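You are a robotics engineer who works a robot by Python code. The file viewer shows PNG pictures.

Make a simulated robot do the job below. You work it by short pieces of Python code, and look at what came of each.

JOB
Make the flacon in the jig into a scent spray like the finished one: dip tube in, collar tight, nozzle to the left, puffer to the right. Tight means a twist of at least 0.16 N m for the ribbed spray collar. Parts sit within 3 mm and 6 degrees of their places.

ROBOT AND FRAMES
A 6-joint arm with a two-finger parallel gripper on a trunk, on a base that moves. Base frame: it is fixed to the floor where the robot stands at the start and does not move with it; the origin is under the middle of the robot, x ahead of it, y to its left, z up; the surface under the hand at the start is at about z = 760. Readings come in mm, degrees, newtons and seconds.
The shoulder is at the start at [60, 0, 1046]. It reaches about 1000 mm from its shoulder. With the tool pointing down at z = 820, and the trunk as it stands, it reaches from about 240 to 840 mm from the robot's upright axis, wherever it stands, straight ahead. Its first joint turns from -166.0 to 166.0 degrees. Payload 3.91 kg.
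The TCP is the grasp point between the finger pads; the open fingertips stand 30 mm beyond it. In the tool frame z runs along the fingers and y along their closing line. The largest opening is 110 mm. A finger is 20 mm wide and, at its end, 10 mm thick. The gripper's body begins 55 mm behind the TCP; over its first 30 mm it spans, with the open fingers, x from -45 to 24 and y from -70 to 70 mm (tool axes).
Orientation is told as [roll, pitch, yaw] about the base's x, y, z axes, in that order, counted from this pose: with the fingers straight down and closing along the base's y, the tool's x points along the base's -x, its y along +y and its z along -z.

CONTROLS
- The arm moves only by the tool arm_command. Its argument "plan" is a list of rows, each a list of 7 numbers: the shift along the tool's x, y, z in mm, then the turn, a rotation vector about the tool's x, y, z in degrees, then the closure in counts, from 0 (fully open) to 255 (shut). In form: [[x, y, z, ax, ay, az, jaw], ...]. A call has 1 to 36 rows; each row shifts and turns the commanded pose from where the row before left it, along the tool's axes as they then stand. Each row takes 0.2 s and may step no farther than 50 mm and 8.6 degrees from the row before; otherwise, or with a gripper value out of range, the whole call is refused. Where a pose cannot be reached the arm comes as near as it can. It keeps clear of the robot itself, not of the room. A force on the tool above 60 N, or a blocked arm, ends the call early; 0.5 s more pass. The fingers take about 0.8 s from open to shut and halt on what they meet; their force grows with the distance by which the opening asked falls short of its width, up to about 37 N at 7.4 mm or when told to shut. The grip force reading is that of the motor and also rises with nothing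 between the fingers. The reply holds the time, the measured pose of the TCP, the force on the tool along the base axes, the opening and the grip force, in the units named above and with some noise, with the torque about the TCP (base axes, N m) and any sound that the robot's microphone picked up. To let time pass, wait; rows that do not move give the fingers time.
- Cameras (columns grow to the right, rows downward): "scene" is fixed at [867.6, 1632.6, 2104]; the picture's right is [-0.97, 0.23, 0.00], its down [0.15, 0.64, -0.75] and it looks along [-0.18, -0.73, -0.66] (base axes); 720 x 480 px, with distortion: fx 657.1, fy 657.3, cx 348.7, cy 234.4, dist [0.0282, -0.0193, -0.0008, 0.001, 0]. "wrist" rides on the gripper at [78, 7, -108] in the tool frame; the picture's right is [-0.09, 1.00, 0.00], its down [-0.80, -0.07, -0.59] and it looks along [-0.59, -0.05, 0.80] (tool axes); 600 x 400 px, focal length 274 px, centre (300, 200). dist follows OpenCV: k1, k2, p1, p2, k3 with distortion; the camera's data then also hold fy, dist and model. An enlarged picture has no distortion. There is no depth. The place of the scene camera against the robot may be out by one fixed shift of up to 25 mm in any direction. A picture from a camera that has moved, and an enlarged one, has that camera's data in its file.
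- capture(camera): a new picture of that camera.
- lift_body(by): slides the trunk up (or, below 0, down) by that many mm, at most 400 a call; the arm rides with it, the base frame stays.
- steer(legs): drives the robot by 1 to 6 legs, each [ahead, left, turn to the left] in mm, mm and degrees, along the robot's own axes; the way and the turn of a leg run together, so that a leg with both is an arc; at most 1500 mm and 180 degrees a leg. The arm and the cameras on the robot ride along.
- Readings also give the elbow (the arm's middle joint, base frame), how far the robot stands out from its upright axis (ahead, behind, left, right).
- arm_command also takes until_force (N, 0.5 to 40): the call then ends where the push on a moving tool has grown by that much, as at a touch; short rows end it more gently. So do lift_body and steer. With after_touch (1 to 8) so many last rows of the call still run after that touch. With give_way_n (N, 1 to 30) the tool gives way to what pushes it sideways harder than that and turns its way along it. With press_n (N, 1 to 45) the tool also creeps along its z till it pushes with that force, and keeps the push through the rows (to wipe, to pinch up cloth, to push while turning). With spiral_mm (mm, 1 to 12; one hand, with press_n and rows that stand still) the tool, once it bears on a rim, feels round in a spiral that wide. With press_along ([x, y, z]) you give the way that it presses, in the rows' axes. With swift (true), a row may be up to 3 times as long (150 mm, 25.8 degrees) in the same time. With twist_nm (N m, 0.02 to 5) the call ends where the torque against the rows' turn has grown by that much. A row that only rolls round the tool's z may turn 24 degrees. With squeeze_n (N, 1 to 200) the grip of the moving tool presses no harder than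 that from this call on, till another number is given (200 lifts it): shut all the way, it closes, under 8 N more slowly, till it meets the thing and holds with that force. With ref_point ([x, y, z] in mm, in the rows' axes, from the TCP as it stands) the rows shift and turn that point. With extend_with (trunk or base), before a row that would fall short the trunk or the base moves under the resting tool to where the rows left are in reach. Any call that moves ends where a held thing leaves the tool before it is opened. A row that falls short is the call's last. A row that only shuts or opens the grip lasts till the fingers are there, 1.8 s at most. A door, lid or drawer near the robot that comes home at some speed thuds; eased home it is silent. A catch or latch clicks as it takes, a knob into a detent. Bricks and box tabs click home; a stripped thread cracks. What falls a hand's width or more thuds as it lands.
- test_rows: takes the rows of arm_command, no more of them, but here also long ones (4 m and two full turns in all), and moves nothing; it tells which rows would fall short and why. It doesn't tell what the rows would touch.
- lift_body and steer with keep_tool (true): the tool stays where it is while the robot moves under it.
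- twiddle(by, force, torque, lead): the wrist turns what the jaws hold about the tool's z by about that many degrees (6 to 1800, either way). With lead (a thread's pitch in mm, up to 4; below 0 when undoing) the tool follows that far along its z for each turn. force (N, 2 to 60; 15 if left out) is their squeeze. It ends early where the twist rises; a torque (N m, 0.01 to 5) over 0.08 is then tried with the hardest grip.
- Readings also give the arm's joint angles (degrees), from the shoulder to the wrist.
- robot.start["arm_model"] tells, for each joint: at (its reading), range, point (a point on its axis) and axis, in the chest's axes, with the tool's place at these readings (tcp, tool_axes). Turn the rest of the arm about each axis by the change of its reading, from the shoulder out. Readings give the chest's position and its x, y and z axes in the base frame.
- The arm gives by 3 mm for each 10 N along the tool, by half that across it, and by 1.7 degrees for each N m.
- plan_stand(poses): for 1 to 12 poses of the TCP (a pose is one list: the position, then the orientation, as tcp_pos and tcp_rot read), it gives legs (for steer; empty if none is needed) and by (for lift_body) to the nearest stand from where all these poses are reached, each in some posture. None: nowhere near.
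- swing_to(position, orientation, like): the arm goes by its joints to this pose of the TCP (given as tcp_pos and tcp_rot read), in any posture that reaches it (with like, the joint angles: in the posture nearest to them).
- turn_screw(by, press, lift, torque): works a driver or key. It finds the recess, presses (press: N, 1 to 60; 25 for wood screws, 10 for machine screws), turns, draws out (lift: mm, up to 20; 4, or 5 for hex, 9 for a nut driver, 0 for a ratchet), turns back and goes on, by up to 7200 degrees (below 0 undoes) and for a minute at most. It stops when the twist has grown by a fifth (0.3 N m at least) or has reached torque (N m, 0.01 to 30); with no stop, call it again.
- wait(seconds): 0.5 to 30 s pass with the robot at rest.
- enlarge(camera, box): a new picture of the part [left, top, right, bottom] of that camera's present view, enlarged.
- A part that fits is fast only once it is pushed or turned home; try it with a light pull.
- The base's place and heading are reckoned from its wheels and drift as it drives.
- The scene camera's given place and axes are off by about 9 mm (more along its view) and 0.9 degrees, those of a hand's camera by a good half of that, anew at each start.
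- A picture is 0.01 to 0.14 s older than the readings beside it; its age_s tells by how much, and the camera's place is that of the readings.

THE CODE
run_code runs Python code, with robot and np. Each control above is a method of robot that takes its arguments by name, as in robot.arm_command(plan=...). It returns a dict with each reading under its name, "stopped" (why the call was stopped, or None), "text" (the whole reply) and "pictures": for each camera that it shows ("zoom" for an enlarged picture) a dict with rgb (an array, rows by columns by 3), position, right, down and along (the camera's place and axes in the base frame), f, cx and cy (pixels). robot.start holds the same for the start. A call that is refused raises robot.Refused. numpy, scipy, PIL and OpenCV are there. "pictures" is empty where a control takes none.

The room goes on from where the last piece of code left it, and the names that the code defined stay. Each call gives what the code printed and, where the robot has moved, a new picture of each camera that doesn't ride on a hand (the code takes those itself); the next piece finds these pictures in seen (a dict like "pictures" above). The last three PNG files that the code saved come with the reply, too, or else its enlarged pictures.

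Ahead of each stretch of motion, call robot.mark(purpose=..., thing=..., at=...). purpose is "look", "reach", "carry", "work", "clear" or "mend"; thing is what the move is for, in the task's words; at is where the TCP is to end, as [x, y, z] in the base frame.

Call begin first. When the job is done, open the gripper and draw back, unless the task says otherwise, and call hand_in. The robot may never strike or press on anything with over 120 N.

Request:
begin()

```text
The code runs in /workdir/runs/start0.
time_s: 0.0
tcp_pos: [412.6, 59.0, 1131.0]
tcp_rot: [0.0, -0.1, 0.0]
wrist_force: [1.0, 0.0, 0.3]
moment: [-0.03, 0.02, 0.0]
grip_width: 109.9
grip_force: 0.1
joint angles: [-20.0, 8.9, 0.0, 96.0, 0.0, 75.1, 20.0]
elbow: [77.2, 5.5, 1479.7]
trunk travel left (down, up): [-461.0, 79.0]
robot x, y, heading: [-0.8, 0.3, 0.0]
stands out: [460.0, 280.0, 280.0, 280.0]
chest position: [1.6, -0.2, 1044.9]
chest axes: [[1.0, 0.0, -0.0003], [0.0, 1.0, -0.0002], [0.0003, 0.0002, 1.0]]
at 0 s; pictures: scene
```

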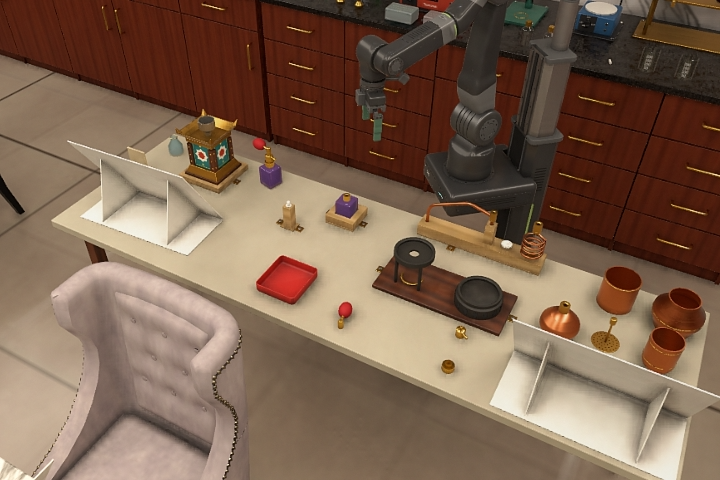

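```python
import json
print({k:(v if k!='pictures' else list(v.keys())) for k,v in robot.start.items()})
from PIL import Image
def save(p,name):
    Image.fromarray(np.asarray(p['rgb']).astype(np.uint8)).save(name)
r=robot.capture(camera='wrist'); w0=r['pictures']['wrist']; save(w0,'w0.png')
print({k:v for k,v in w0.items() if k!='rgb'})
r=robot.enlarge(camera='scene',box=[230,120,390,240]); z1=r['pictures']['zoom']; save(z1,'z1.png')
print({k:v for k,v in z1.items() if k!='rgb'}, z1['rgb'].shape)
r=robot.enlarge(camera='scene',box=[320,280,480,390]); z2=r['pictures']['zoom']; save(z2,'z2.png')
```

```text
{'stopped': None, 'text': 'time_s: 0.0\ntcp_pos: [412.6, 59.0, 1131.0]\ntcp_rot: [0.0, -0.1, 0.0]\nwrist_force: [1.0, 0.0, 0.3]\nmoment: [-0.03, 0.02, 0.0]\ngrip_width: 109.9\ngrip_force: 0.1\njoint angles: [-20.0, 8.9, 0.0, 96.0, 0.0, 75.1, 20.0]\nelbow: [77.2, 5.5, 1479.7]\ntrunk travel left (down, up): [-461.0, 79.0]\nrobot x, y, heading: [-0.8, 0.3, 0.0]\nstands out: [460.0, 280.0, 280.0, 280.0]\nchest position: [1.6, -0.2, 1044.9]\nchest axes: [[1.0, 0.0, -0.0003], [0.0, 1.0, -0.0002], [0.0003, 0.0002, 1.0]]', 'time_s': 0.0, 'tcp_pos': [412.6, 59.0, 1131.0], 'tcp_rot': [0.0, -0.1, 0.0], 'wrist_force': [1.0, 0.0, 0.3], 'moment': [-0.03, 0.02, 0.0], 'grip_width': 109.9, 'grip_force': 0.1, 'joint angles': [-20.0, 8.9, 0.0, 96.0, 0.0, 75.1, 20.0], 'elbow': [77.2, 5.5, 1479.7], 'trunk travel left (down, up)': [-461.0, 79.0], 'robot x, y, heading': [-0.8, 0.3, 0.0], 'stands out': [460.0, 280.0, 280.0, 280.0], 'chest position': [1.6, -0.2, 1044.9], 'chest axes': [[1.0, 0.0, -0.0003], [0.0, 1.0, -0.0002], [0.0003, 0.0002, 1.0]], 'pictures': ['scene', 'wrist'], 'arm_model': {'at': [-19.99, 8.88, 0.0, 96.04, 0.0, 75.07, 20.0], 'range': [[-164.0, 164.0], [-84.0, 118.0], [0.0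, 0.0], [2.0, 152.0], [-164.0, 164.0], [-115.0, 115.0], [-172.0, 172.0]], 'point': [[59.7, -0.2, -179.9], [59.7, -0.2, 0.1], [78.4, 6.5, 127.6], [75.5, 5.5, 432.7], [168.1, 39.2, 354.8], [412.6, 58.9, 291.8], [412.6, 58.9, 221.8]], 'axis': [[0.0003, 0.0002, -1.0], [-0.3419, 0.9397, 0.0001], [0.0, 0.0, 0.0], [-0.3419, 0.9397, 0.0001], [0.9081, 0.3304, -0.2572], [-0.3419, 0.9397, 0.0], [0.0004, 0.0002, -1.0]], 'slides': [False, False, False, False, False, False, False], 'tcp': [412.7, 58.9, 86.8], 'tool_axes': [[-1.0, 0.0001, -0.0004], [0.0001, 1.0, 0.0002], [0.0004, 0.0002, -1.0]]}}
{'position': array([ 335.3,   65.9, 1240.3]), 'right': array([ 8.730e-02,  9.962e-01, -4.000e-04]), 'down': array([ 0.8006, -0.07  ,  0.595 ]), 'along': array([ 0.5927, -0.0523, -0.8037]), 'f': 274.1, 'cx': 300.0, 'cy': 200.0, 'age_s': 0.037}
{'position': array([ 867.6, 1632.6, 2104. ]), 'right': array([-0.9725,  0.2328,  0.    ]), 'down': array([ 0.1534,  0.6408, -0.7522]), 'along': array([-0.1751, -0.7316, -0.6589]), 'f': 2642.6, 'cx': 515.5, 'cy': 459.4, 'age_s': 0.035} (482, 720, 3)
at 0 s; pictures: w0.png, z1.png, z2.png
```

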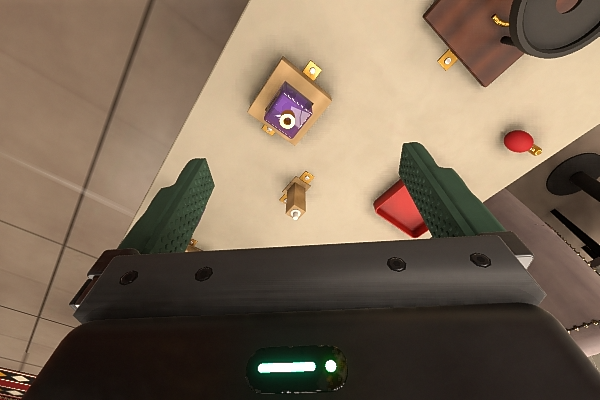

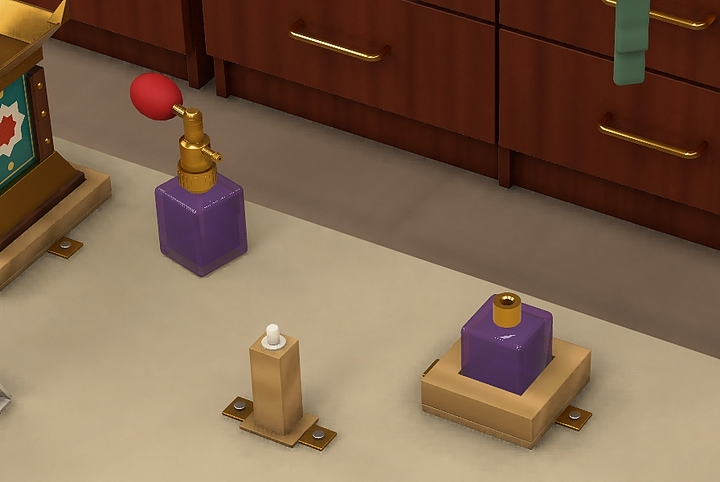

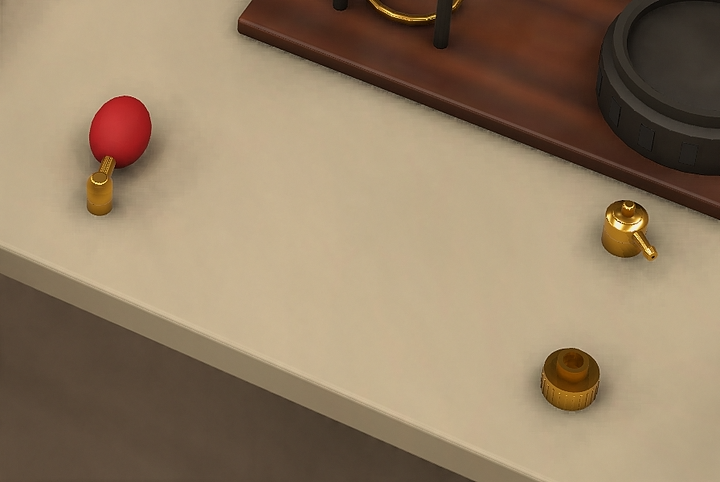

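```python
Z={}
def zoom(cam,box,name):
    r=robot.enlarge(camera=cam,box=box); p=r['pictures']['zoom']; Z[name]=p; save(p,name+'.png'); return p
zoom('scene',[230,130,320,195],'s_fin')
zoom('scene',[270,185,375,240],'s_jig')
zoom('scene',[415,315,495,380],'s_parts')
```

```text
at 0 s; pictures: s_fin.png, s_jig.png, s_parts.png
```

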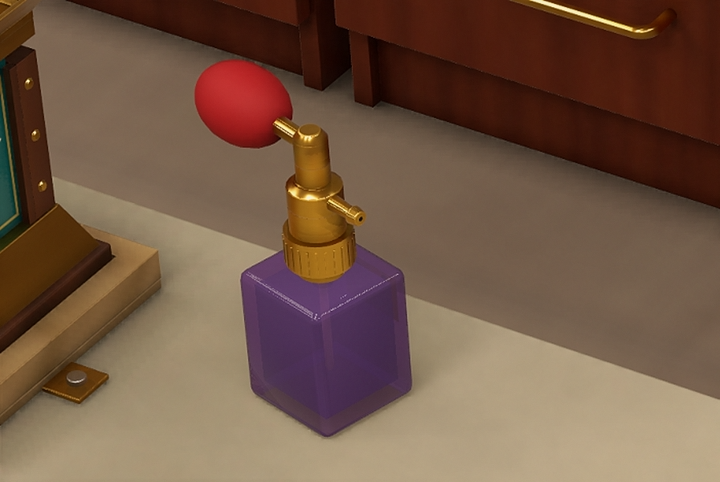

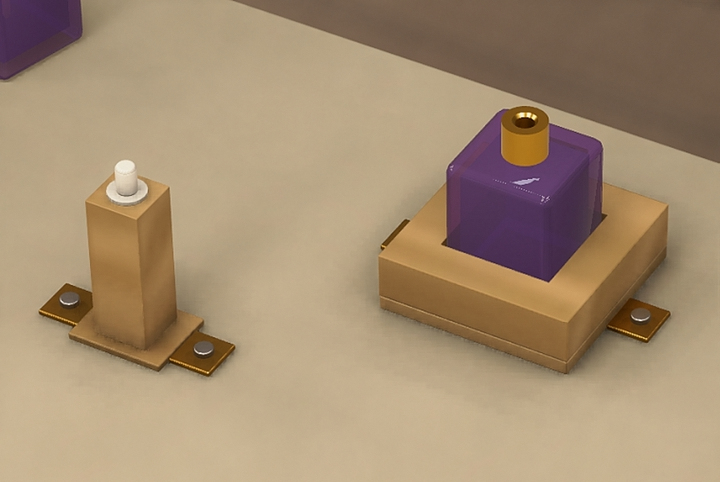

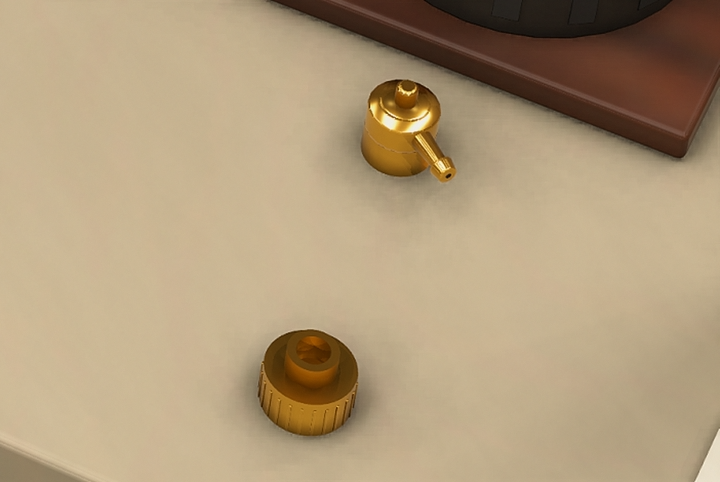

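```python
zoom('scene',[305,290,385,340],'s_puf')
zoom('wrist',[230,50,350,150],'w_jig')
zoom('wrist',[260,160,340,230],'w_tube')
```

```text
at 0 s; pictures: s_puf.png, w_jig.png, w_tube.png
```

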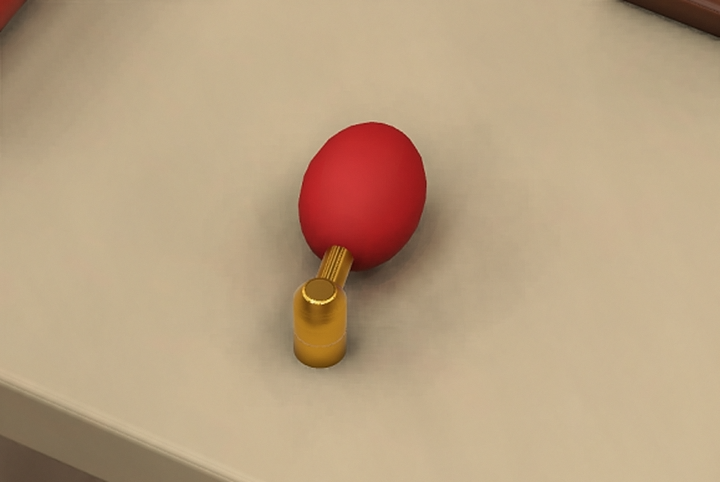

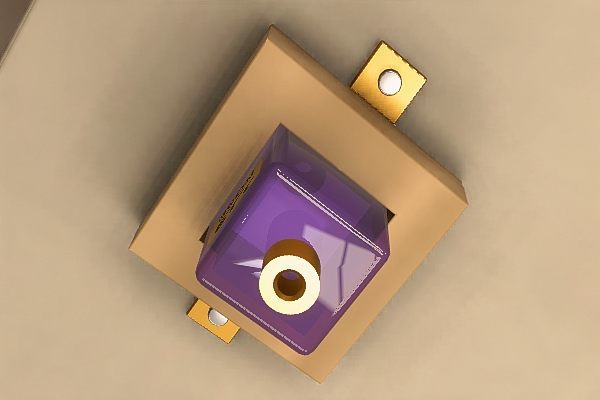

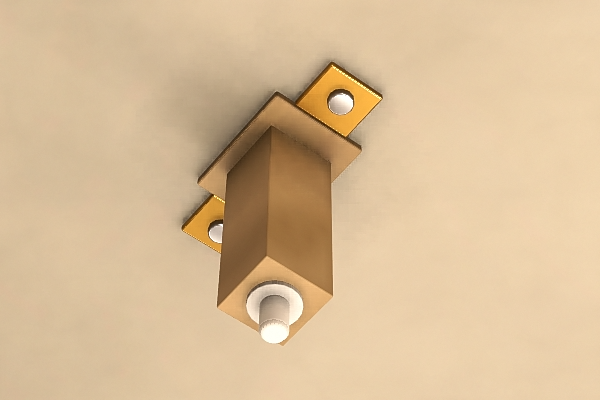

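```python
def ray(p,u,v):
    d=np.array(p['along'])+np.array(p['right'])*(u-p['cx'])/p['f']+np.array(p['down'])*(v-p['cy'])/p['f']
    return np.array(p['position'],float), d/np.linalg.norm(d)
def onz(p,u,v,z):
    o,d=ray(p,u,v); return o+d*(z-o[2])/d[2]
def tri(*obs):
    A=np.zeros((3,3));b=np.zeros(3);R=[]
    for p,u,v in obs:
        o,d=ray(p,u,v); M=np.eye(3)-np.outer(d,d); A+=M;b+=M@o;R.append((o,M))
    x=np.linalg.solve(A,b); return x,[float(np.linalg.norm(M@(x-o))) for o,M in R]
def proj(p,X):
    q=np.array(X,float)-np.array(p['position']); z=q@p['along']
    return np.array([p['cx']+p['f']*(q@p['right'])/z,p['cy']+p['f']*(q@p['down'])/z])
np.set_printoptions(precision=1,suppress=True)
print('neck',tri((Z['s_jig'],525,120),(Z['w_jig'],290,285)))
print('tube',tri((Z['s_jig'],125,165),(Z['w_tube'],274,332)))
print('screw jig',tri((Z['s_jig'],640,315),(Z['w_jig'],390,82)))
print('screw tube',tri((Z['s_jig'],203,348),(Z['w_tube'],341,102)))
for n,(u,v) in dict(a=(272,24),b=(468,203),c=(320,383),d=(129,248)).items(): print(n,onz(Z['w_jig'],u,v,790))
for n,(u,v) in dict(a=(669,205),b=(568,322),c=(379,252)).items(): print(n,onz(Z['s_jig'],u,v,790))
print('collar',onz(Z['s_parts'],308,405,760),'head',onz(Z['s_parts'],397,150,760),'puf',onz(Z['s_puf'],320,348,760))
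print('fin',[onz(Z['s_fin'],u,v,760) for u,v in [(251,392),(327,437),(413,392)]])
print('table edge',onz(Z['s_puf'],0,375,760),onz(Z['s_puf'],240,481,760))
zoom('wrist',[480,110,570,180],'w_puf')
zoom('wrist',[160,210,230,270],'w_fin')
zoom('scene',[130,90,330,230],'s_left')
```

```text
neck (array([489.2,  31.9, 828. ]), [2.3296652816968746, 2.3296652816966197])
tube (array([677.1,  27.1, 834.1]), [0.4447116191912294, 0.4447116191910017])
screw jig (array([441.5,  76.1, 736.8]), [5.145956377582766, 5.1459563775826265])
screw tube (array([648.9,  53. , 739.1]), [1.576625242642899, 1.5766252426428429])
a [402.5  34.7 790. ]
b [473.6 105.4 790. ]
c [546.7  38.2 790. ]
d [479.7 -34.4 790. ]
a [429.5  60.3 790. ]
b [495.  130.9 790. ]
c [567.5  62.5 790. ]
collar [388.1 699.2 760. ] head [319.  601.1 760. ] puf [618.9 500.2 760. ]
fin [array([ 741.3, -188.5,  760. ]), array([ 712.4, -146.6,  760. ]), array([ 669. , -171.2,  760. ])]
table edge [713.3 488.3 760. ] [652.9 544.  760. ]
at 0 s; pictures: w_puf.png, w_fin.png, s_left.png
```

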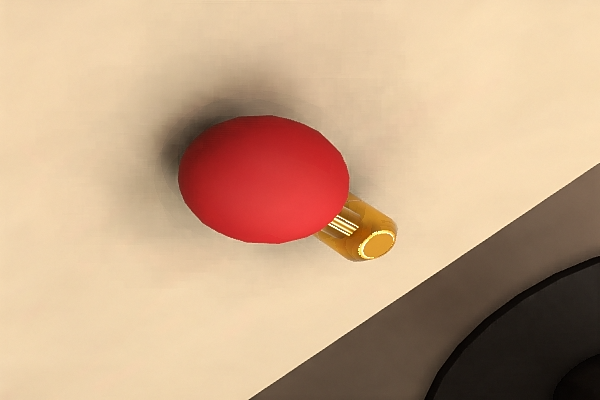

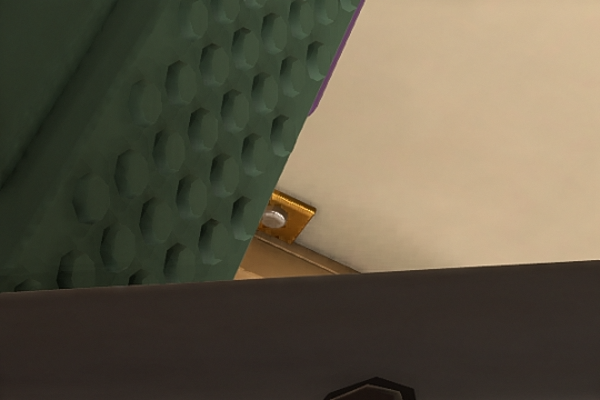

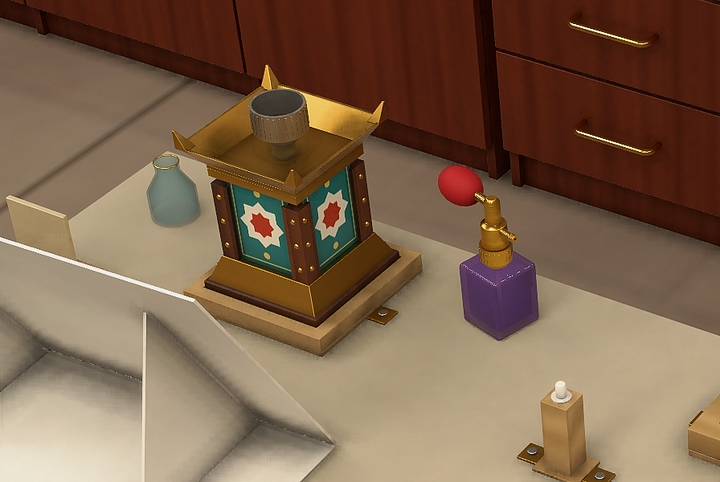

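```python
zoom('wrist',[160,130,250,200],'w_fL')
zoom('wrist',[375,120,465,190],'w_fR')
zoom('scene',[335,80,425,150],'s_grip')
print('fin nozzle', onz(Z['s_fin'],315,197,860), onz(Z['s_fin'],359,216,860))
print('head nozzle', onz(Z['s_parts'],402,118,783), onz(Z['s_parts'],448,176,783))
print('puf', onz(Z['s_puf'],320,300,785), onz(Z['s_puf'],363,196,785))
print('wrist screws',onz(Z['w_tube'],341,102,765),onz(Z['w_jig'],390,82,765))
print('scene screws',onz(Z['s_jig'],203,348,765),onz(Z['s_jig'],640,315,765))
print(proj(Z['s_grip'],[412.6,59+60,1101]),proj(Z['s_grip'],[412.6,59-60,1101]))
```

```text
fin nozzle [ 703.3 -191.1  860. ] [ 686.4 -171.8  860. ]
head nozzle [321.5 605.4 783. ] [315.3 633.9 783. ]
puf [619.4 503.2 785. ] [597.7 466.2 785. ]
wrist screws [631.2  54.4 765. ] [431.   77.4 765. ]
scene screws [654.1  81.3 765. ] [454.6 105.2 765. ]
[365.4 363.2] [289.9 214.7]
at 0 s; pictures: w_fL.png, w_fR.png, s_grip.png
```

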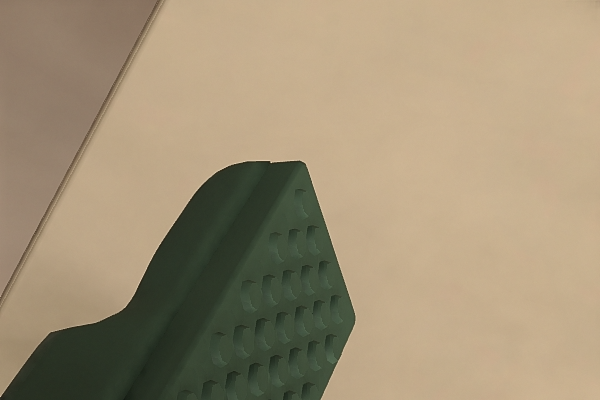

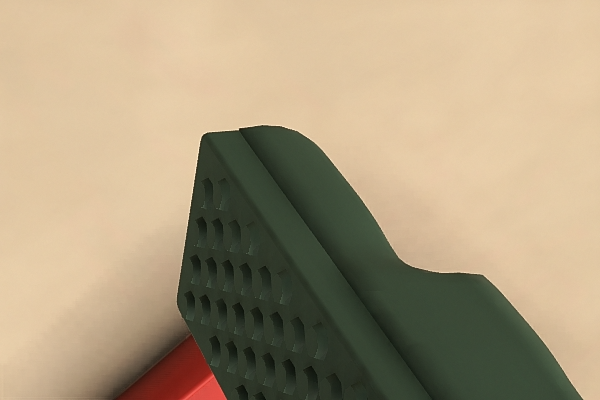

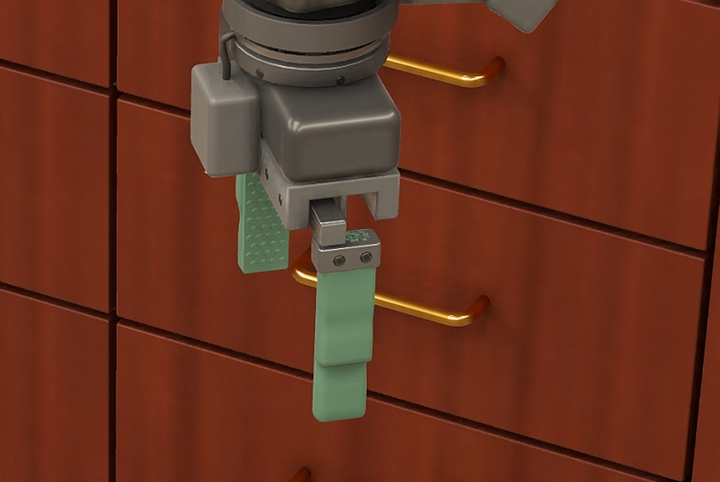

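```python
from scipy.spatial.transform import Rotation as Rot, Slerp
R0=np.diag([-1.,1,-1])
def Rof(rpy): return Rot.from_euler('xyz',rpy,degrees=True).as_matrix()@R0
def rpyof(R): return Rot.from_matrix(R@R0).as_euler('xyz',degrees=True)
st=robot.start
P0=np.array(st['tcp_pos']);Rs=Rof(st['tcp_rot'])
np.set_printoptions(precision=2,suppress=True)
print('cam in tool',Rs.T@(w0['position']-P0), Rs.T@w0['right'],Rs.T@w0['down'],Rs.T@w0['along'])
for n,u,v,y in [('w_fL',304,162,-55),('w_fL',356,318,-55),('w_fR',203,134,55),('w_fR',177,301,55)]:
    o,d=ray(Z[n],u,v); o=Rs.T@(o-P0); d=Rs.T@d
    print(n,o+d*(y-o[1])/d[1], o+d*(30-o[2])/d[2])
r=robot.enlarge(camera='wrist',box=[160,130,250,200]); print(r.keys()); print(r['text'])
print({k:v for k,v in r['pictures']['zoom'].items() if k!='rgb'})
r=robot.capture(camera='wrist'); print(r.keys()); print(r['text'])
```

```text
cam in tool [  77.11    6.9  -109.43] [-0.09  1.    0.  ] [-0.8  -0.07 -0.59] [-0.59 -0.05  0.8 ]
w_fL [  6.35 -55.    34.64] [  8.63 -53.01  30.  ]
w_fL [-13.1  -55.    34.92] [-10.02 -52.89  30.  ]
w_fR [11.55 55.   23.1 ] [ 8.14 57.5  30.  ]
w_fR [-6.42 55.   23.54] [-10.47  57.34  30.  ]
dict_keys(['stopped', 'text', '5.71 times; it has an f, cx and cy of its own', 'pictures'])
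5.71 times; it has an f, cx and cy of its own
{'position': array([ 335.3,   65.9, 1240.3]), 'right': array([ 0.09,  1.  , -0.  ]), 'down': array([ 0.8 , -0.07,  0.59]), 'along': array([ 0.59, -0.05, -0.8 ]), 'f': 1566.3, 'cx': 842.9, 'cy': 400.0, 'age_s': 0.037}
dict_keys(['stopped', 'text', 'taken', 'pictures'])
taken
at 0 s; pictures: 017_zoom.png
```

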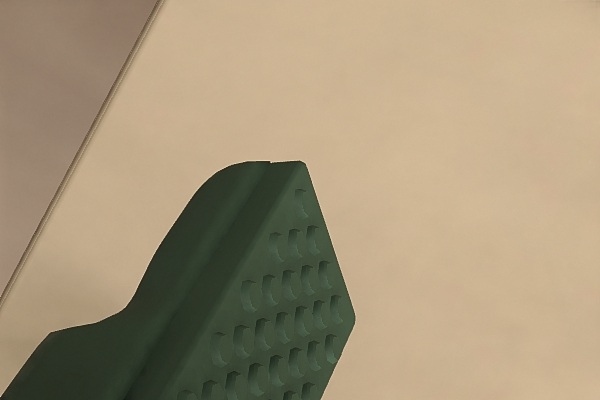

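```python
S={'last':robot.start}
def cur():
    r=S['last']; return np.array(r['tcp_pos'],float),Rof(r['tcp_rot'])
def jaw(w): return float(np.clip(255*(1-w/110.),0,255))
S['jaw']=0.
def rows_from(poses,jaws,start=None):
    p,R=start if start is not None else cur(); rows=[]
    for (q,Q),j in zip(poses,jaws):
        d=R.T@(q-p); a=Rot.from_matrix(R.T@Q).as_rotvec(degrees=True)
        rows.append([*map(float,d),*map(float,a),int(round(j))]); p,R=q,Q
    return rows
def prof(n):
    # trapezoid speed
    t=(np.arange(n)+.5)/n; v=np.minimum(1,np.minimum(t,1-t)/0.25+0.12); s=np.cumsum(v); return s/s[-1]
def path(pts,yaw=None,rpy=None,w=None,vmax=42,amax=7.6,nmin=2,jspan=(0,1),rspan=(0,1),rad=40):
    """smooth path through pts (corners rounded); yaw unwrapped from the present one"""
    p,R=cur(); P=[p]+[np.array(x,float) for x in pts]
    C=[P[0]]
    for i in range(1,len(P)-1):
        a,b,c=P[i-1],P[i],P[i+1]
        r1=min(rad,.5*np.linalg.norm(b-a)); r2=min(rad,.5*np.linalg.norm(c-b))
        s=b+(a-b)/np.linalg.norm(a-b)*r1; e=b+(c-b)/np.linalg.norm(c-b)*r2
        for t in np.linspace(0,1,12): C.append((1-t)**2*s+2*t*(1-t)*b+t*t*e)
    C.append(P[-1]); C=np.array(C)
    L=np.r_[0,np.cumsum(np.linalg.norm(np.diff(C,axis=0),axis=1)+1e-9)]
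    e0=rpyof(R); e1=np.array(rpy,float) if rpy is not None else np.array([0,0,e0[2] if yaw is None else yaw],float)
    if 'yaw' in S: e0[2]+=360*round((S['yaw']-e0[2])/360)
    if yaw is None and rpy is None: e1[2]=e0[2]
    j0=S['jaw']; j1=j0 if w is None else jaw(w)
    n=nmin
    while True:
        s=prof(n); poses=[];js=[]
        for t in s:
            q=np.array([np.interp(t*L[-1],L,C[:,k]) for k in range(3)])
            tr=np.clip((t-rspan[0])/(rspan[1]-rspan[0]),0,1)
            poses.append((q,Rof(e0+(e1-e0)*tr)))
            js.append(j0+(j1-j0)*np.clip((t-jspan[0])/(jspan[1]-jspan[0]),0,1))
        rows=rows_from(poses,js); A=np.array(rows)
        if np.linalg.norm(A[:,:3],axis=1).max()<=vmax and np.linalg.norm(A[:,3:6],axis=1).max()<=amax: break
        n+=1
    S['pend']=(e1[2],j1)
    return rows
def show(r):
    print({k:r[k] for k in ('time_s','tcp_pos','tcp_rot','wrist_force','moment','grip_width','grip_force','joint angles','stopped') if k in r})
def run(rows,full=False,**kw):
    r=robot.arm_command(plan=rows,**kw); S['last']=r; S['jaw']=rows[-1][6]
    if 'pend' in S: S['yaw']=S.pop('pend')[0]
    if full: print(r['text'])
    else: show(r)
    return r
S['yaw']=0.
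T={}
def wz(box,name):
    p=zoom('wrist',[int(round(b)) for b in box],name); T[name]=(S['last']['tcp_pos'],S['last']['tcp_rot']); return p
def wcap(name):
    p=robot.capture(camera='wrist')['pictures']['wrist']; Z[name]=p; save(p,name+'.png'); T[name]=(S['last']['tcp_pos'],S['last']['tcp_rot']); return p
def wat(X,name,half=50,ref=None):
    ref=ref or robot.capture(camera='wrist')['pictures']['wrist']
    u,v=proj(ref,X); u=np.clip(u,half,600-half); h=half*2/3; v=np.clip(v,h,400-h)
    return wz([u-half,v-h,u+half,v+h],name)
robot.mark(purpose='reach',thing='dip tube',at=[655,28,885])
rows=path([[490,48,1100]],yaw=-14,w=36)
print(len(rows))
r=run(rows,full=True)
p=wcap('w1')
wat([680,-210,830],'w1_fin',ref=p)
```

```text
3
time_s: 1.8
tcp_pos: [489.7, 47.2, 1100.5]
tcp_rot: [0.0, -0.2, -14.1]
wrist_force: [0.1, -0.2, 0.1]
moment: [0.0, -0.03, 0.0]
grip_width: 35.9
grip_force: 0.2
joint angles: [-15.0, 20.0, 0.0, 88.4, -0.1, 71.6, 29.1]
elbow: [157.5, 26.0, 1466.5]
joints allow a turn about the tool's z of: [140.0, -200.0]
trunk travel left (down, up): [-461.0, 79.0]
robot x, y, heading: [-0.8, 0.3, 0.0]
stands out: [537.0, 280.0, 280.0, 280.0]
chest position: [2.0, -0.2, 1044.9]
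chest axes: [[1.0, 0.0, -0.0006], [0.0, 1.0, -0.0002], [0.0006, 0.0002, 1.0]]
at 2 s; pictures: scene, w1.png, w1_fin.png
```

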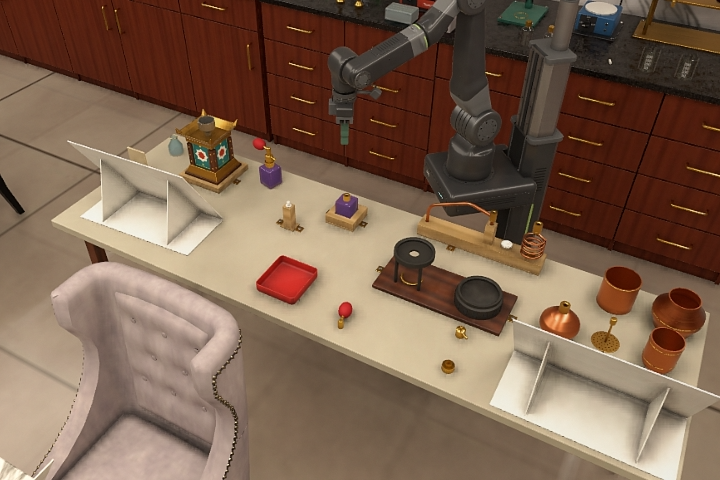

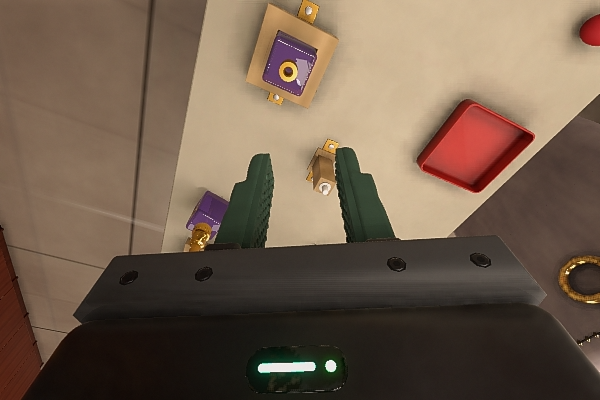

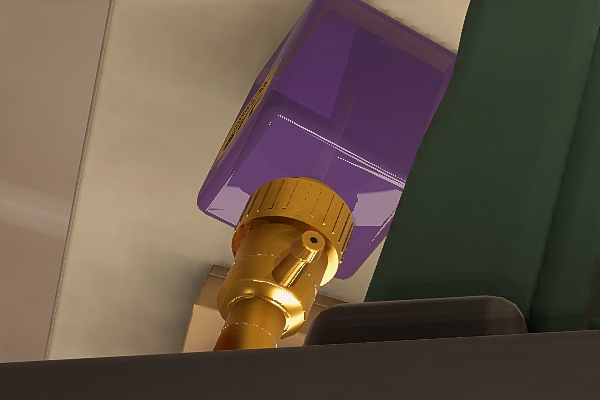

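```python
wz([230,10,350,110],'w1_jig')
wz([275,130,375,200],'w1_tube')
wz([230,135,330,200],'w1_fL')
```

```text
at 2 s; pictures: w1_jig.png, w1_tube.png, w1_fL.png
```

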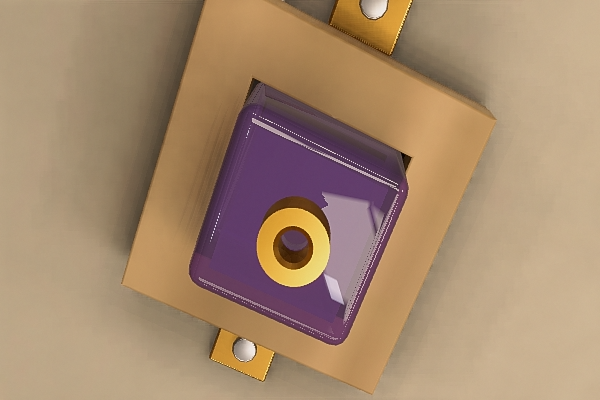

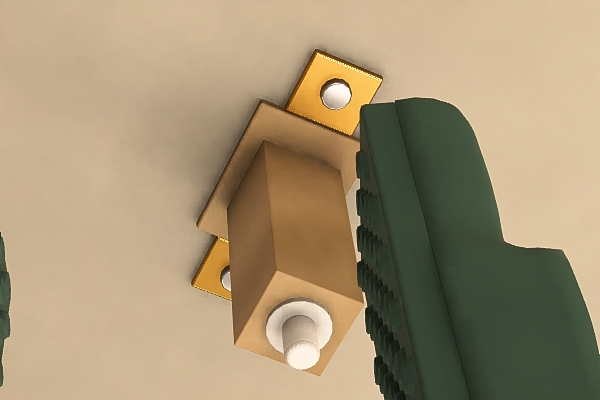

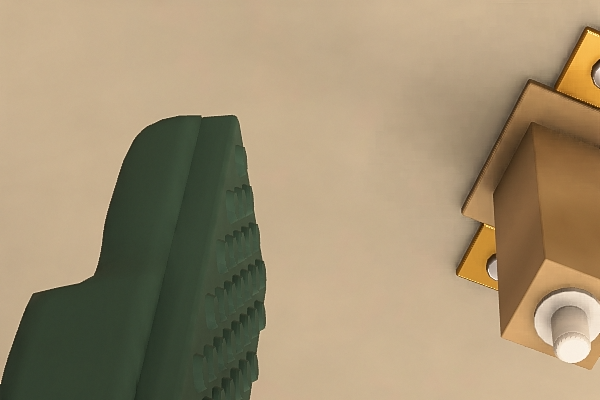

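```python
print('neck',tri((Z['w1_jig'],293,247),(Z['w_jig'],290,285)))
print('tube',tri((Z['w1_tube'],302,354),(Z['w_tube'],274,332)))
print('screw jig',tri((Z['w1_jig'],374,6),(Z['w_jig'],390,82)))
print('screw tube',tri((Z['w1_tube'],336,95),(Z['w_tube'],341,102)))
print('jig corner b',tri((Z['w1_jig'],496,120),(Z['w_jig'],468,203)))
print('jig corner c',tri((Z['w1_jig'],372,394),(Z['w_jig'],320,383)))
print('jig corner d',tri((Z['w1_jig'],122,283),(Z['w_jig'],129,248)))
P1=np.array(S['last']['tcp_pos']);R1=Rof(S['last']['tcp_rot']);p=Z['w1']
print('cam in tool',R1.T@(p['position']-P1), R1.T@p['right'],R1.T@p['down'],R1.T@p['along'])
for n,u,v in [('w1_fL',237,116),('w1_tube',361,105)]:
    o,d=ray(Z[n],u,v); o=R1.T@(o-P1); d=R1.T@d
    print(n, o+d*(30-o[2])/d[2])
```

```text
neck (array([481.59,  34.05, 842.91]), [0.20598278378893553, 0.20598278378894294])
tube (array([671.3 ,  27.33, 841.66]), [0.26935257538683405, 0.26935257538684193])
screw jig (array([435.79,  77.78, 741.29]), [0.1708446026510082, 0.17084460265099355])
screw tube (array([646.52,  53.59, 740.44]), [0.24913365236097884, 0.24913365236096657])
jig corner b (array([479.46, 107.09, 770.88]), [0.040932439702202776, 0.04093243970219545])
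jig corner c (array([555.04,  37.09, 772.33]), [0.05350577550896101, 0.05350577550898086])
jig corner d (array([484.43, -37.76, 775.16]), [0.057369299335291765, 0.0573692993351734])
cam in tool [  76.95    6.56 -108.47] [-0.09  1.    0.  ] [-0.8  -0.07 -0.59] [-0.59 -0.05  0.81]
w1_fL [  8.97 -16.76  30.  ]
w1_tube [ 8.87 20.04 30.  ]
at 2 s; pictures: none, as the robot has not moved
```

```python
robot.mark(purpose='reach',thing='dip tube',at=[671,27,862])
rows=path([[671,27,990],[671,27,915]],yaw=-44,w=30,rad=70,rspan=(0,.85))
print(len(rows))
r=run(rows)
p=wcap('w2')
wat([671,27,842],'w2_tube',ref=p)
wat([646.5,53.6,741],'w2_screw',ref=p)
```

```text
9
{'time_s': 4.4, 'tcp_pos': [670.7, 27.6, 915.5], 'tcp_rot': [-0.2, 0.0, -43.9], 'wrist_force': [-0.5, 0.0, 0.2], 'moment': [0.0, -0.01, 0.0], 'grip_width': 29.6, 'grip_force': 0.0, 'joint angles': [-8.8, 53.8, 0.0, 65.6, -0.2, 60.7, 52.8], 'stopped': None}
at 4 s; pictures: scene, w2.png, w2_tube.png, w2_screw.png
```

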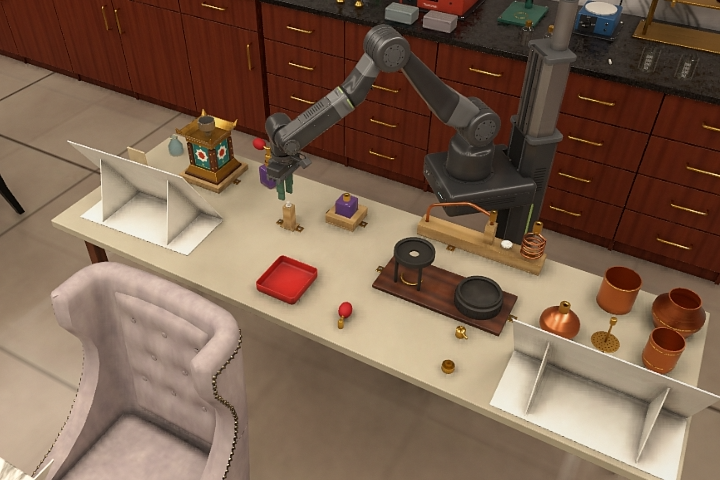

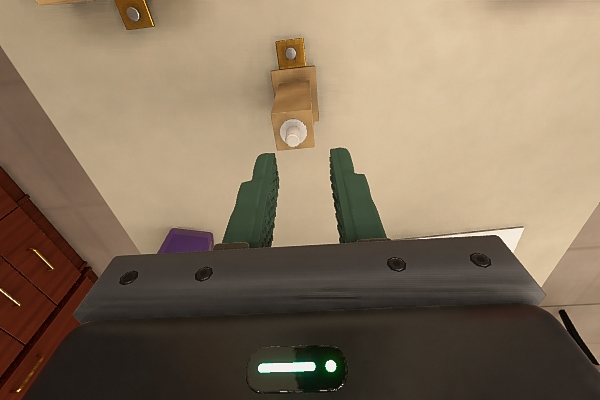

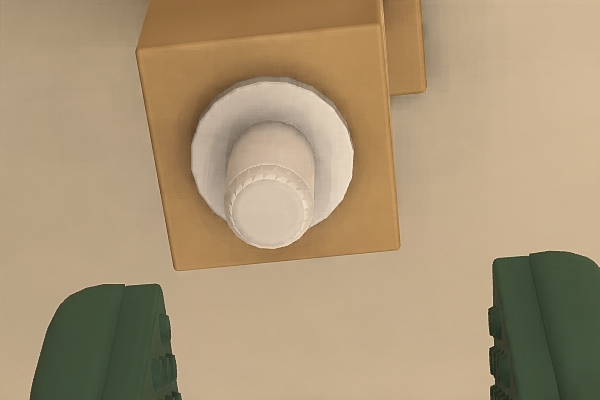

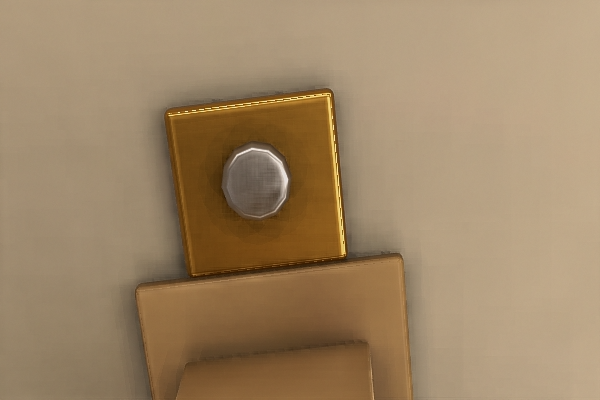

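```python
wz([85,0,185,66],'w2_jigscrew')
wz([250,135,360,205],'w2_f')
zoom('scene',[245,170,325,235],'s2')
```

```text
at 4 s; pictures: w2_jigscrew.png, w2_f.png, s2.png
```

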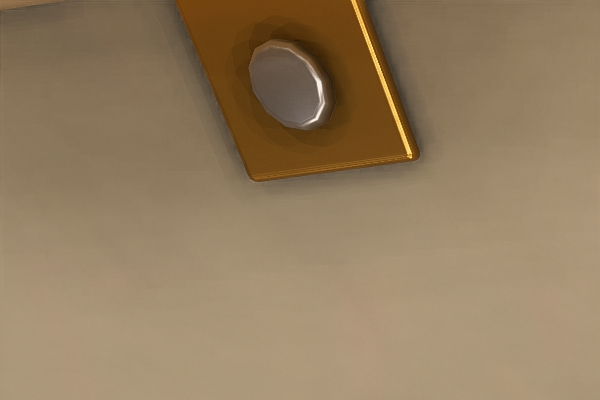

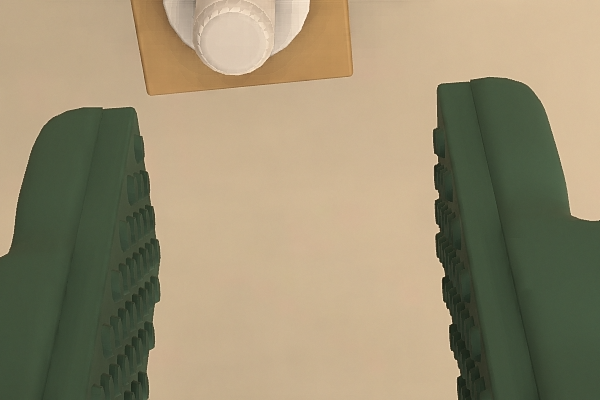

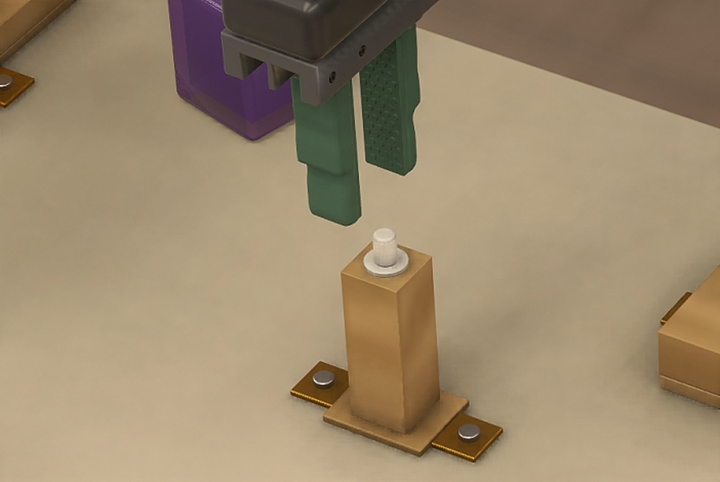

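```python
from scipy.optimize import least_squares
for n in ['w_jig','w_tube','w_fL','w_fR','w_puf']: T[n]=(robot.start['tcp_pos'],robot.start['tcp_rot'])
def camR(p):
    M=np.array([p['right'],p['down'],p['along']]).T; U,_,V=np.linalg.svd(M); return U@V
def mount_est():
    ts=[];Rs_=[];seen_=set()
    for n,(tp,tr) in T.items():
        k=tuple(tp)
        if k in seen_: continue
        seen_.add(k); R=Rof(tr); ts.append(R.T@(Z[n]['position']-np.array(tp))); Rs_.append(R.T@camR(Z[n]))
    return np.array(ts),Rot.from_matrix(Rs_)
ts,rr=mount_est(); print(ts); print((rr*rr.mean().inv()).as_rotvec(degrees=True))
Mt=ts.mean(0); MR=rr.mean().as_matrix()
OBS={
'tube':[('w_tube',274,332),('w1_tube',302,354),('w2_tube',268,211),('s_jig',125,165),('s2',384,233)],
'scr_t':[('w_tube',341,102),('w1_tube',336,95),('w2_screw',255,181),('s_jig',203,347),('s2',469,430)],
'h_minx':[('w_tube',267,256),('w1_tube',276,270),('w2_tube',136,49),('s2',433,257)],
'h_miny':[('w_tube',217,307),('w1_tube',234,344),('w2_tube',174,271)],
'h_maxx':[('w1_tube',319,376),('w2_tube',400,249),('s2',341,273)],
'h_maxy':[('w_tube',333,295),('w1_tube',364,302),('s2',397,292)],
'tab1':[('w_tube',332,61),('w1_tube',316,49),('w2_screw',164,109),('s2',503,424)],
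'tab2':[('w_tube',383,96),('w1_tube',383,78),('w2_screw',333,88)],
'scr_j':[('w_jig',390,82),('w1_jig',374,6),('s_jig',640,314)],
'scr_j2':[('w1_jig',244,350),('w2_jigscrew',287,84)],
'neck':[('w1_jig',293,247),('w_jig',290,285),('s_jig',525,120)],
'jb':[('w1_jig',496,120),('w_jig',468,203),('s_jig',568,322)],
'jc':[('w1_jig',372,394),('w_jig',320,383),('s_jig',379,252)],
'jd':[('w1_jig',122,283),('w_jig',129,248)],
'ja':[('w_jig',272,24),('s_jig',669,205)],
'puftop':[('w_puf',377,244),('s_puf',319,291)],
}
FING=[('w_fL',304,162,1,-55),('w_fL',356,318,-1,-55),('w_fR',203,134,1,55),('w_fR',177,301,-1,55),
      ('w1_fL',237,116,1,-17.95),('w1_tube',361,105,1,17.95),('w2_f',136,108,1,-14.9),('w2_f',437,85,1,14.9)]
CAL={'w':np.zeros(6),'s':np.zeros(6)}
def cam(n,cal=None):
    cal=cal or CAL; p=Z[n]; c=cal['w'] if n.startswith('w') else cal['s']
    R=camR(p); pos=np.array(p['position'])+R@c[:3]; R=R@Rot.from_rotvec(c[3:],degrees=True).as_matrix()
    return dict(position=pos,right=R[:,0],down=R[:,1],along=R[:,2],f=p['f'],cx=p['cx'],cy=p['cy'])
def toolof(n):
    p=Z[n]; R=camR(p)@MR.T; return np.array(p['position'])-R@Mt,R
def BA(verbose=True):
    names=list(OBS); X0=[tri(*[(cam(n),u,v) for n,u,v in OBS[k]])[0] for k in names]
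    def res(x,det=False):
        cal={'w':x[:6],'s':x[6:12]}; hx,dy,dz=x[12:15]; out=[];D=[]
        for i,k in enumerate(names):
            X=x[15+3*i:18+3*i]
            for n,u,v in OBS[k]:
                c=cam(n,cal); e=(proj(c,X)-[u,v])*np.linalg.norm(X-c['position'])/c['f']
                out+=list(e/(0.35 if n[0]=='w' else 0.6)); D.append((k,n,e))
        for n,u,v,sx,y in FING:
            tp,R=toolof(n); X=tp+R@np.array([sx*hx,y+np.sign(y)*dy,30+dz]); c=cam(n,cal)
            e=(proj(c,X)-[u,v])*np.linalg.norm(X-c['position'])/c['f']; out+=list(e/0.3); D.append(('f',n,e))
        out+=list(x[:3]/3.)+list(x[3:6]/.4)+list(x[6:9]/15)+list(x[9:12]/.6)+[(hx-9.5)/.5,dy/.6,dz/.7]
        return D if det else np.array(out)
    x0=np.r_[CAL['w'],CAL['s'],9.5,0,0,np.ravel(X0)]
    s=least_squares(res,x0,loss='soft_l1',f_scale=2); x=s.x
    CAL['w']=x[:6];CAL['s']=x[6:12]
    sd=np.sqrt(np.diag(np.linalg.inv(s.jac.T@s.jac)))
    PT={k:x[15+3*i:18+3*i] for i,k in enumerate(names)}
    if verbose:
        print('cal',x[:6],sd[:6],x[6:12],x[12:15])
        for i,k in enumerate(names): print(k,PT[k],sd[15+3*i:18+3*i])
        print([(k,n,e) for k,n,e in res(x,True) if np.linalg.norm(e)>0.6])
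    return PT
PT=BA()
print(toolof('w2_tube')[0],T['w2_tube'])
```

```text
[[  76.95    6.56 -108.47]
 [  78.48    8.35 -106.13]
 [  77.11    6.9  -109.43]]
[[ 0.06  0.06  0.01]
 [-0.06 -0.06  0.02]
 [-0.   -0.   -0.03]]
cal [-2.16  0.16 -2.27 -0.18 -0.06 -0.51] [0.22 0.47 0.93 0.07 0.06 0.11] [  7.94 -11.97 -19.05   0.16   0.14  -0.2 ] [9.42 0.59 0.12]
tube [664.07  25.71 853.19] [0.45 0.42 1.32]
scr_t [636.29  51.06 759.96] [0.41 0.42 1.41]
h_minx [644.43  24.94 837.63] [0.43 0.42 1.35]
h_miny [664.72   6.24 838.02] [0.54 0.47 1.44]
h_maxx [684.24  26.4  836.75] [0.54 0.47 1.46]
h_maxy [663.12  45.44 837.01] [0.61 0.42 1.41]
tab1 [620.58  49.03 757.78] [0.41 0.42 1.43]
tab2 [636.95  66.58 756.65] [0.5  0.42 1.6 ]
scr_j [433.06  73.   758.69] [0.59 0.55 1.71]
scr_j2 [524.4  -10.08 763.01] [0.46 0.52 1.19]
neck [479.18  31.04 851.16] [0.48 0.42 1.48]
jb [475.37 101.95 785.95] [0.57 0.5  1.54]
jc [549.35  34.45 787.63] [0.51 0.46 1.49]
jd [482.5  -39.98 785.48] [0.74 0.72 2.82]
ja [403.84  29.63 785.28] [0.57 0.59 1.85]
puftop [601.   481.09 781.29] [1.29 1.53 1.96]
[('scr_t', 's_jig', array([ 0.7 , -0.06])), ('h_minx', 's2', array([-0.46, -1.  ])), ('h_maxx', 's2', array([-0.61, -0.55])), ('tab1', 's2', array([0.96, 0.71])), ('tab2', 'w1_tube', array([ 0.36, -0.61])), ('scr_j', 'w_jig', array([-0.12,  0.7 ])), ('scr_j', 'w1_jig', array([-0.09, -0.94])), ('scr_j', 's_jig', array([-0.79,  0.31])), ('neck', 's_jig', array([-0.96, -0.3 ])), ('jb', 'w1_jig', array([-0.16, -0.6 ])), ('jb', 's_jig', array([-0.9 ,  0.11])), ('ja', 's_jig', array([3.45, 0.29]))]
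[670.87  29.03 913.68] ([670.7, 27.6, 915.5], [-0.2, 0.0, -43.9])
at 4 s; pictures: none, as the robot has not moved
```

```python
for i in range(4):
    r=robot.wait(seconds=0.5); p=robot.capture(camera='wrist')['pictures']['wrist']
    print(r['tcp_pos'],r['tcp_rot'],r['joint angles'],r['wrist_force'],r['moment'],p['position'],p['along']*100,p['right']*100)
print(Z['w2']['position'],Z['w2_tube']['position'],Z['w2_f']['position'])
```

```text
[670.9, 27.6, 915.5] [-0.3, 0.0, -43.9] [-8.8, 53.8, 0.0, 65.6, -0.2, 60.7, 52.8] [0.8, 0.2, -0.2] [0.01, 0.01, 0.02] [ 620.4   88.3 1021.7] [ 38.85 -45.02 -80.4 ] [75.43 65.66 -0.31]
[670.9, 27.6, 915.5] [-0.3, 0.0, -43.9] [-8.8, 53.8, 0.0, 65.6, -0.2, 60.7, 52.8] [-0.5, -0.3, 0.0] [0.01, 0.02, 0.02] [ 620.4   88.3 1021.7] [ 38.84 -45.02 -80.4 ] [75.43 65.66 -0.31]
[670.9, 27.6, 915.6] [-0.3, 0.0, -43.9] [-8.8, 53.8, 0.0, 65.6, -0.2, 60.7, 52.8] [-1.1, 0.0, -0.3] [-0.01, 0.01, -0.01] [ 620.4   88.3 1021.7] [ 38.85 -45.02 -80.4 ] [75.43 65.65 -0.31]
[670.9, 27.6, 915.5] [-0.3, 0.0, -43.9] [-8.8, 53.8, 0.0, 65.6, -0.2, 60.7, 52.8] [0.0, 0.2, 0.4] [-0.01, 0.01, 0.01] [ 620.4   88.3 1021.7] [ 38.84 -45.02 -80.4 ] [75.43 65.65 -0.31]
[ 620.2   88.3 1021.6] [ 620.2   88.3 1021.6] [ 620.2   88.3 1021.6]
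at 6 s; pictures: scene
```

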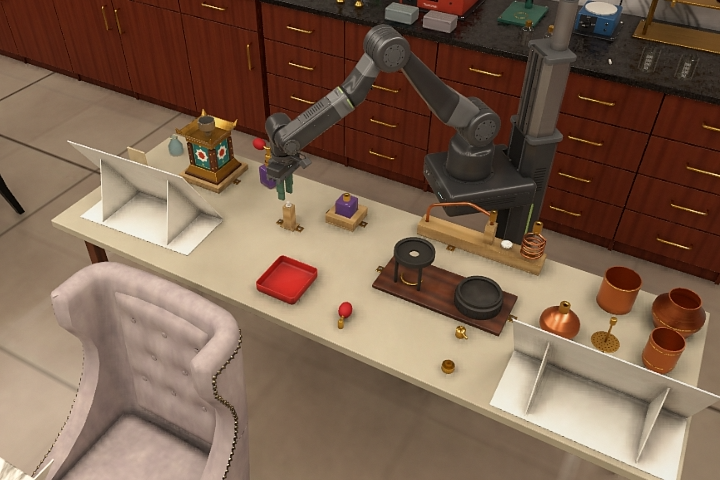

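```python
S['last']=r
OBS['ja']=[('w_jig',272,24),('s_jig',669,205)]
del OBS['ja']
SF=[('s2','w2_f',366,163,-1,-14.9),('s2','w2_f',403,176,1,-14.9),('s2','w2_f',361,218,1,14.9),('s_grip','w_fL',243,273,-1,-55),('s_grip','w_fL',288,270,1,-55)]
MODE={'m':'A'}
Mt=np.array([78,7,-108.])
def toolof(n):
    if MODE['m']=='B': return np.array(T[n][0]),camR(Z[n])@MR.T
    p=Z[n]; R=camR(p)@MR.T; return np.array(p['position'])-R@Mt,R
_cc={}
def cam(n,cal=None):
    cal=cal or CAL; p=Z[n]; c=cal['w'] if n.startswith('w') else cal['s']
    R=camR(p); pos=np.array(p['position'],float)
    if n.startswith('w') and MODE['m']=='B': pos=np.array(T[n][0])+R@MR.T@Mt
    pos=pos+R@c[:3]; R=R@Rot.from_rotvec(c[3:],degrees=True).as_matrix()
    return dict(position=pos,right=R[:,0],down=R[:,1],along=R[:,2],f=p['f'],cx=p['cx'],cy=p['cy'])
def BA(verbose=True,only=None):
    names=list(OBS); X0=[tri(*[(cam(n),u,v) for n,u,v in OBS[k]])[0] for k in names]
    def res(x,det=False):
        cal={'w':x[:6],'s':x[6:12]}; hx,dy,dz=x[12:15]; out=[];D=[];C={}
        def cc(n):
            if n not in C: C[n]=cam(n,cal)
            return C[n]
        for i,k in enumerate(names):
            X=x[15+3*i:18+3*i]
            for n,u,v in OBS[k]:
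                c=cc(n); e=(proj(c,X)-[u,v])*np.linalg.norm(X-c['position'])/c['f']
                out+=list(e/(0.35 if n[0]=='w' else 0.6)); D.append((k,n,e))
        for n,m,u,v,sx,y in [(f[0],)+f for f in FING]+SF:
            tp,R=toolof(m); X=tp+R@np.array([sx*hx,y+np.sign(y)*dy,30+dz]); c=cc(n)
            e=(proj(c,X)-[u,v])*np.linalg.norm(X-c['position'])/c['f']; out+=list(e/(0.3 if n[0]=='w' else .7)); D.append(('f',n,e))
        out+=list(x[:3]/3.)+list(x[3:6]/.4)+list(x[6:9]/15)+list(x[9:12]/.6)+[(hx-9.5)/.5,dy/.6,dz/.7]
        return D if det else np.array(out)
    x0=np.r_[CAL['w'],CAL['s'],9.5,0,0,np.ravel(X0)]
    s=least_squares(res,x0,loss='soft_l1',f_scale=2); x=s.x
    CAL['w']=x[:6];CAL['s']=x[6:12];CAL['f']=x[12:15]
    sd=np.sqrt(np.diag(np.linalg.inv(s.jac.T@s.jac)))
    PT={k:x[15+3*i:18+3*i] for i,k in enumerate(names)}
    if verbose:
        print('cost',s.cost,'cal',x[:6],sd[:6],x[6:12],x[12:15])
        for i,k in enumerate(names):
            if only is None or k in only: print(k,PT[k],sd[15+3*i:18+3*i])
        print([(k,n,e) for k,n,e in res(x,True) if np.linalg.norm(e)>0.8])
    return PT
for m in 'BA':
    MODE['m']=m; PT=BA(); tp,R=toolof('w2_tube'); print(m,'tube rel tool (base axes)',PT['tube']-tp, tp)
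```

```text
cost 32.49207955776906 cal [-0.96 -1.26 -2.41 -0.86 -0.34 -0.65] [0.2  0.47 0.82 0.06 0.05 0.11] [ 17.79 -16.26   6.58   0.2   -0.2    0.09] [9.46 0.61 0.06]
tube [663.08  24.98 858.78] [0.34 0.35 0.99]
scr_t [636.31  49.16 766.45] [0.37 0.38 1.11]
h_minx [643.9   24.06 843.07] [0.36 0.36 1.08]
h_miny [664.01   5.54 843.58] [0.51 0.41 1.24]
h_maxx [682.92  25.7  842.83] [0.44 0.41 1.14]
h_maxy [662.19  44.27 842.81] [0.51 0.38 1.07]
tab1 [620.84  47.11 764.15] [0.36 0.38 1.16]
tab2 [636.83  64.4  763.56] [0.43 0.37 1.33]
scr_j [435.47  71.1  763.7 ] [0.52 0.54 1.4 ]
scr_j2 [525.85 -11.34 768.39] [0.39 0.47 1.05]
neck [480.09  30.28 855.29] [0.4  0.41 1.17]
jb [476.93  99.85 790.86] [0.48 0.48 1.2 ]
jc [550.13  33.11 793.05] [0.47 0.44 1.25]
jd [484.31 -40.8  789.3 ] [0.73 0.73 2.75]
puftop [600.81 473.43 785.86] [1.01 1.26 1.56]
[('h_minx', 's2', array([-0.51, -0.69])), ('tab1', 's2', array([0.89, 0.58])), ('scr_j', 'w_jig', array([-0.02,  0.99])), ('scr_j', 'w1_jig', array([-0.21, -0.87]))]
B tube rel tool (base axes) [ -7.62  -2.62 -56.72] [670.7  27.6 915.5]
cost 41.14119952177393 cal [-1.97  0.27 -3.13 -0.33 -0.03 -0.52] [0.2  0.47 0.84 0.06 0.05 0.11] [ 13.47 -31.31  -9.23  -0.29  -0.03  -0.33] [9.48 0.82 0.16]
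tube [663.8   26.23 855.94] [0.34 0.36 1.02]
scr_t [636.36  51.35 762.97] [0.36 0.38 1.16]
h_minx [644.4   25.42 840.16] [0.36 0.37 1.11]
h_miny [664.76   6.74 840.31] [0.52 0.42 1.28]
h_maxx [683.88  26.93 839.55] [0.45 0.41 1.17]
h_maxy [662.72  45.8  840.01] [0.51 0.39 1.1 ]
tab1 [620.85  49.29 760.5 ] [0.38 0.38 1.26]
tab2 [637.18  66.78 759.26] [0.45 0.38 1.4 ]
scr_j [433.76  73.1  761.94] [0.54 0.54 1.46]
scr_j2 [525.12  -9.86 764.62] [0.42 0.51 1.12]
neck [479.45  31.35 853.79] [0.4  0.41 1.2 ]
jb [475.67 101.92 789.38] [0.49 0.47 1.23]
jc [549.59  34.76 790.43] [0.48 0.43 1.3 ]
jd [483.16 -39.61 787.31] [0.72 0.71 2.78]
puftop [599.36 477.92 786.65] [1.01 1.37 1.66]
[('h_minx', 's2', array([-0.51, -0.63])), ('tab1', 's2', array([0.72, 1.01])), ('scr_j', 'w_jig', array([-0.25,  1.04])), ('scr_j', 'w1_jig', array([-0.01, -1.  ])), ('f', 's2', array([ 0.16, -0.94])), ('f', 's2', array([-0.15, -0.92])), ('f', 's_grip', array([-0.63, -0.55]))]
A tube rel tool (base axes) [ -7.61  -2.66 -57.76] [671.41  28.88 913.69]
at 6 s; pictures: none, as the robot has not moved
```

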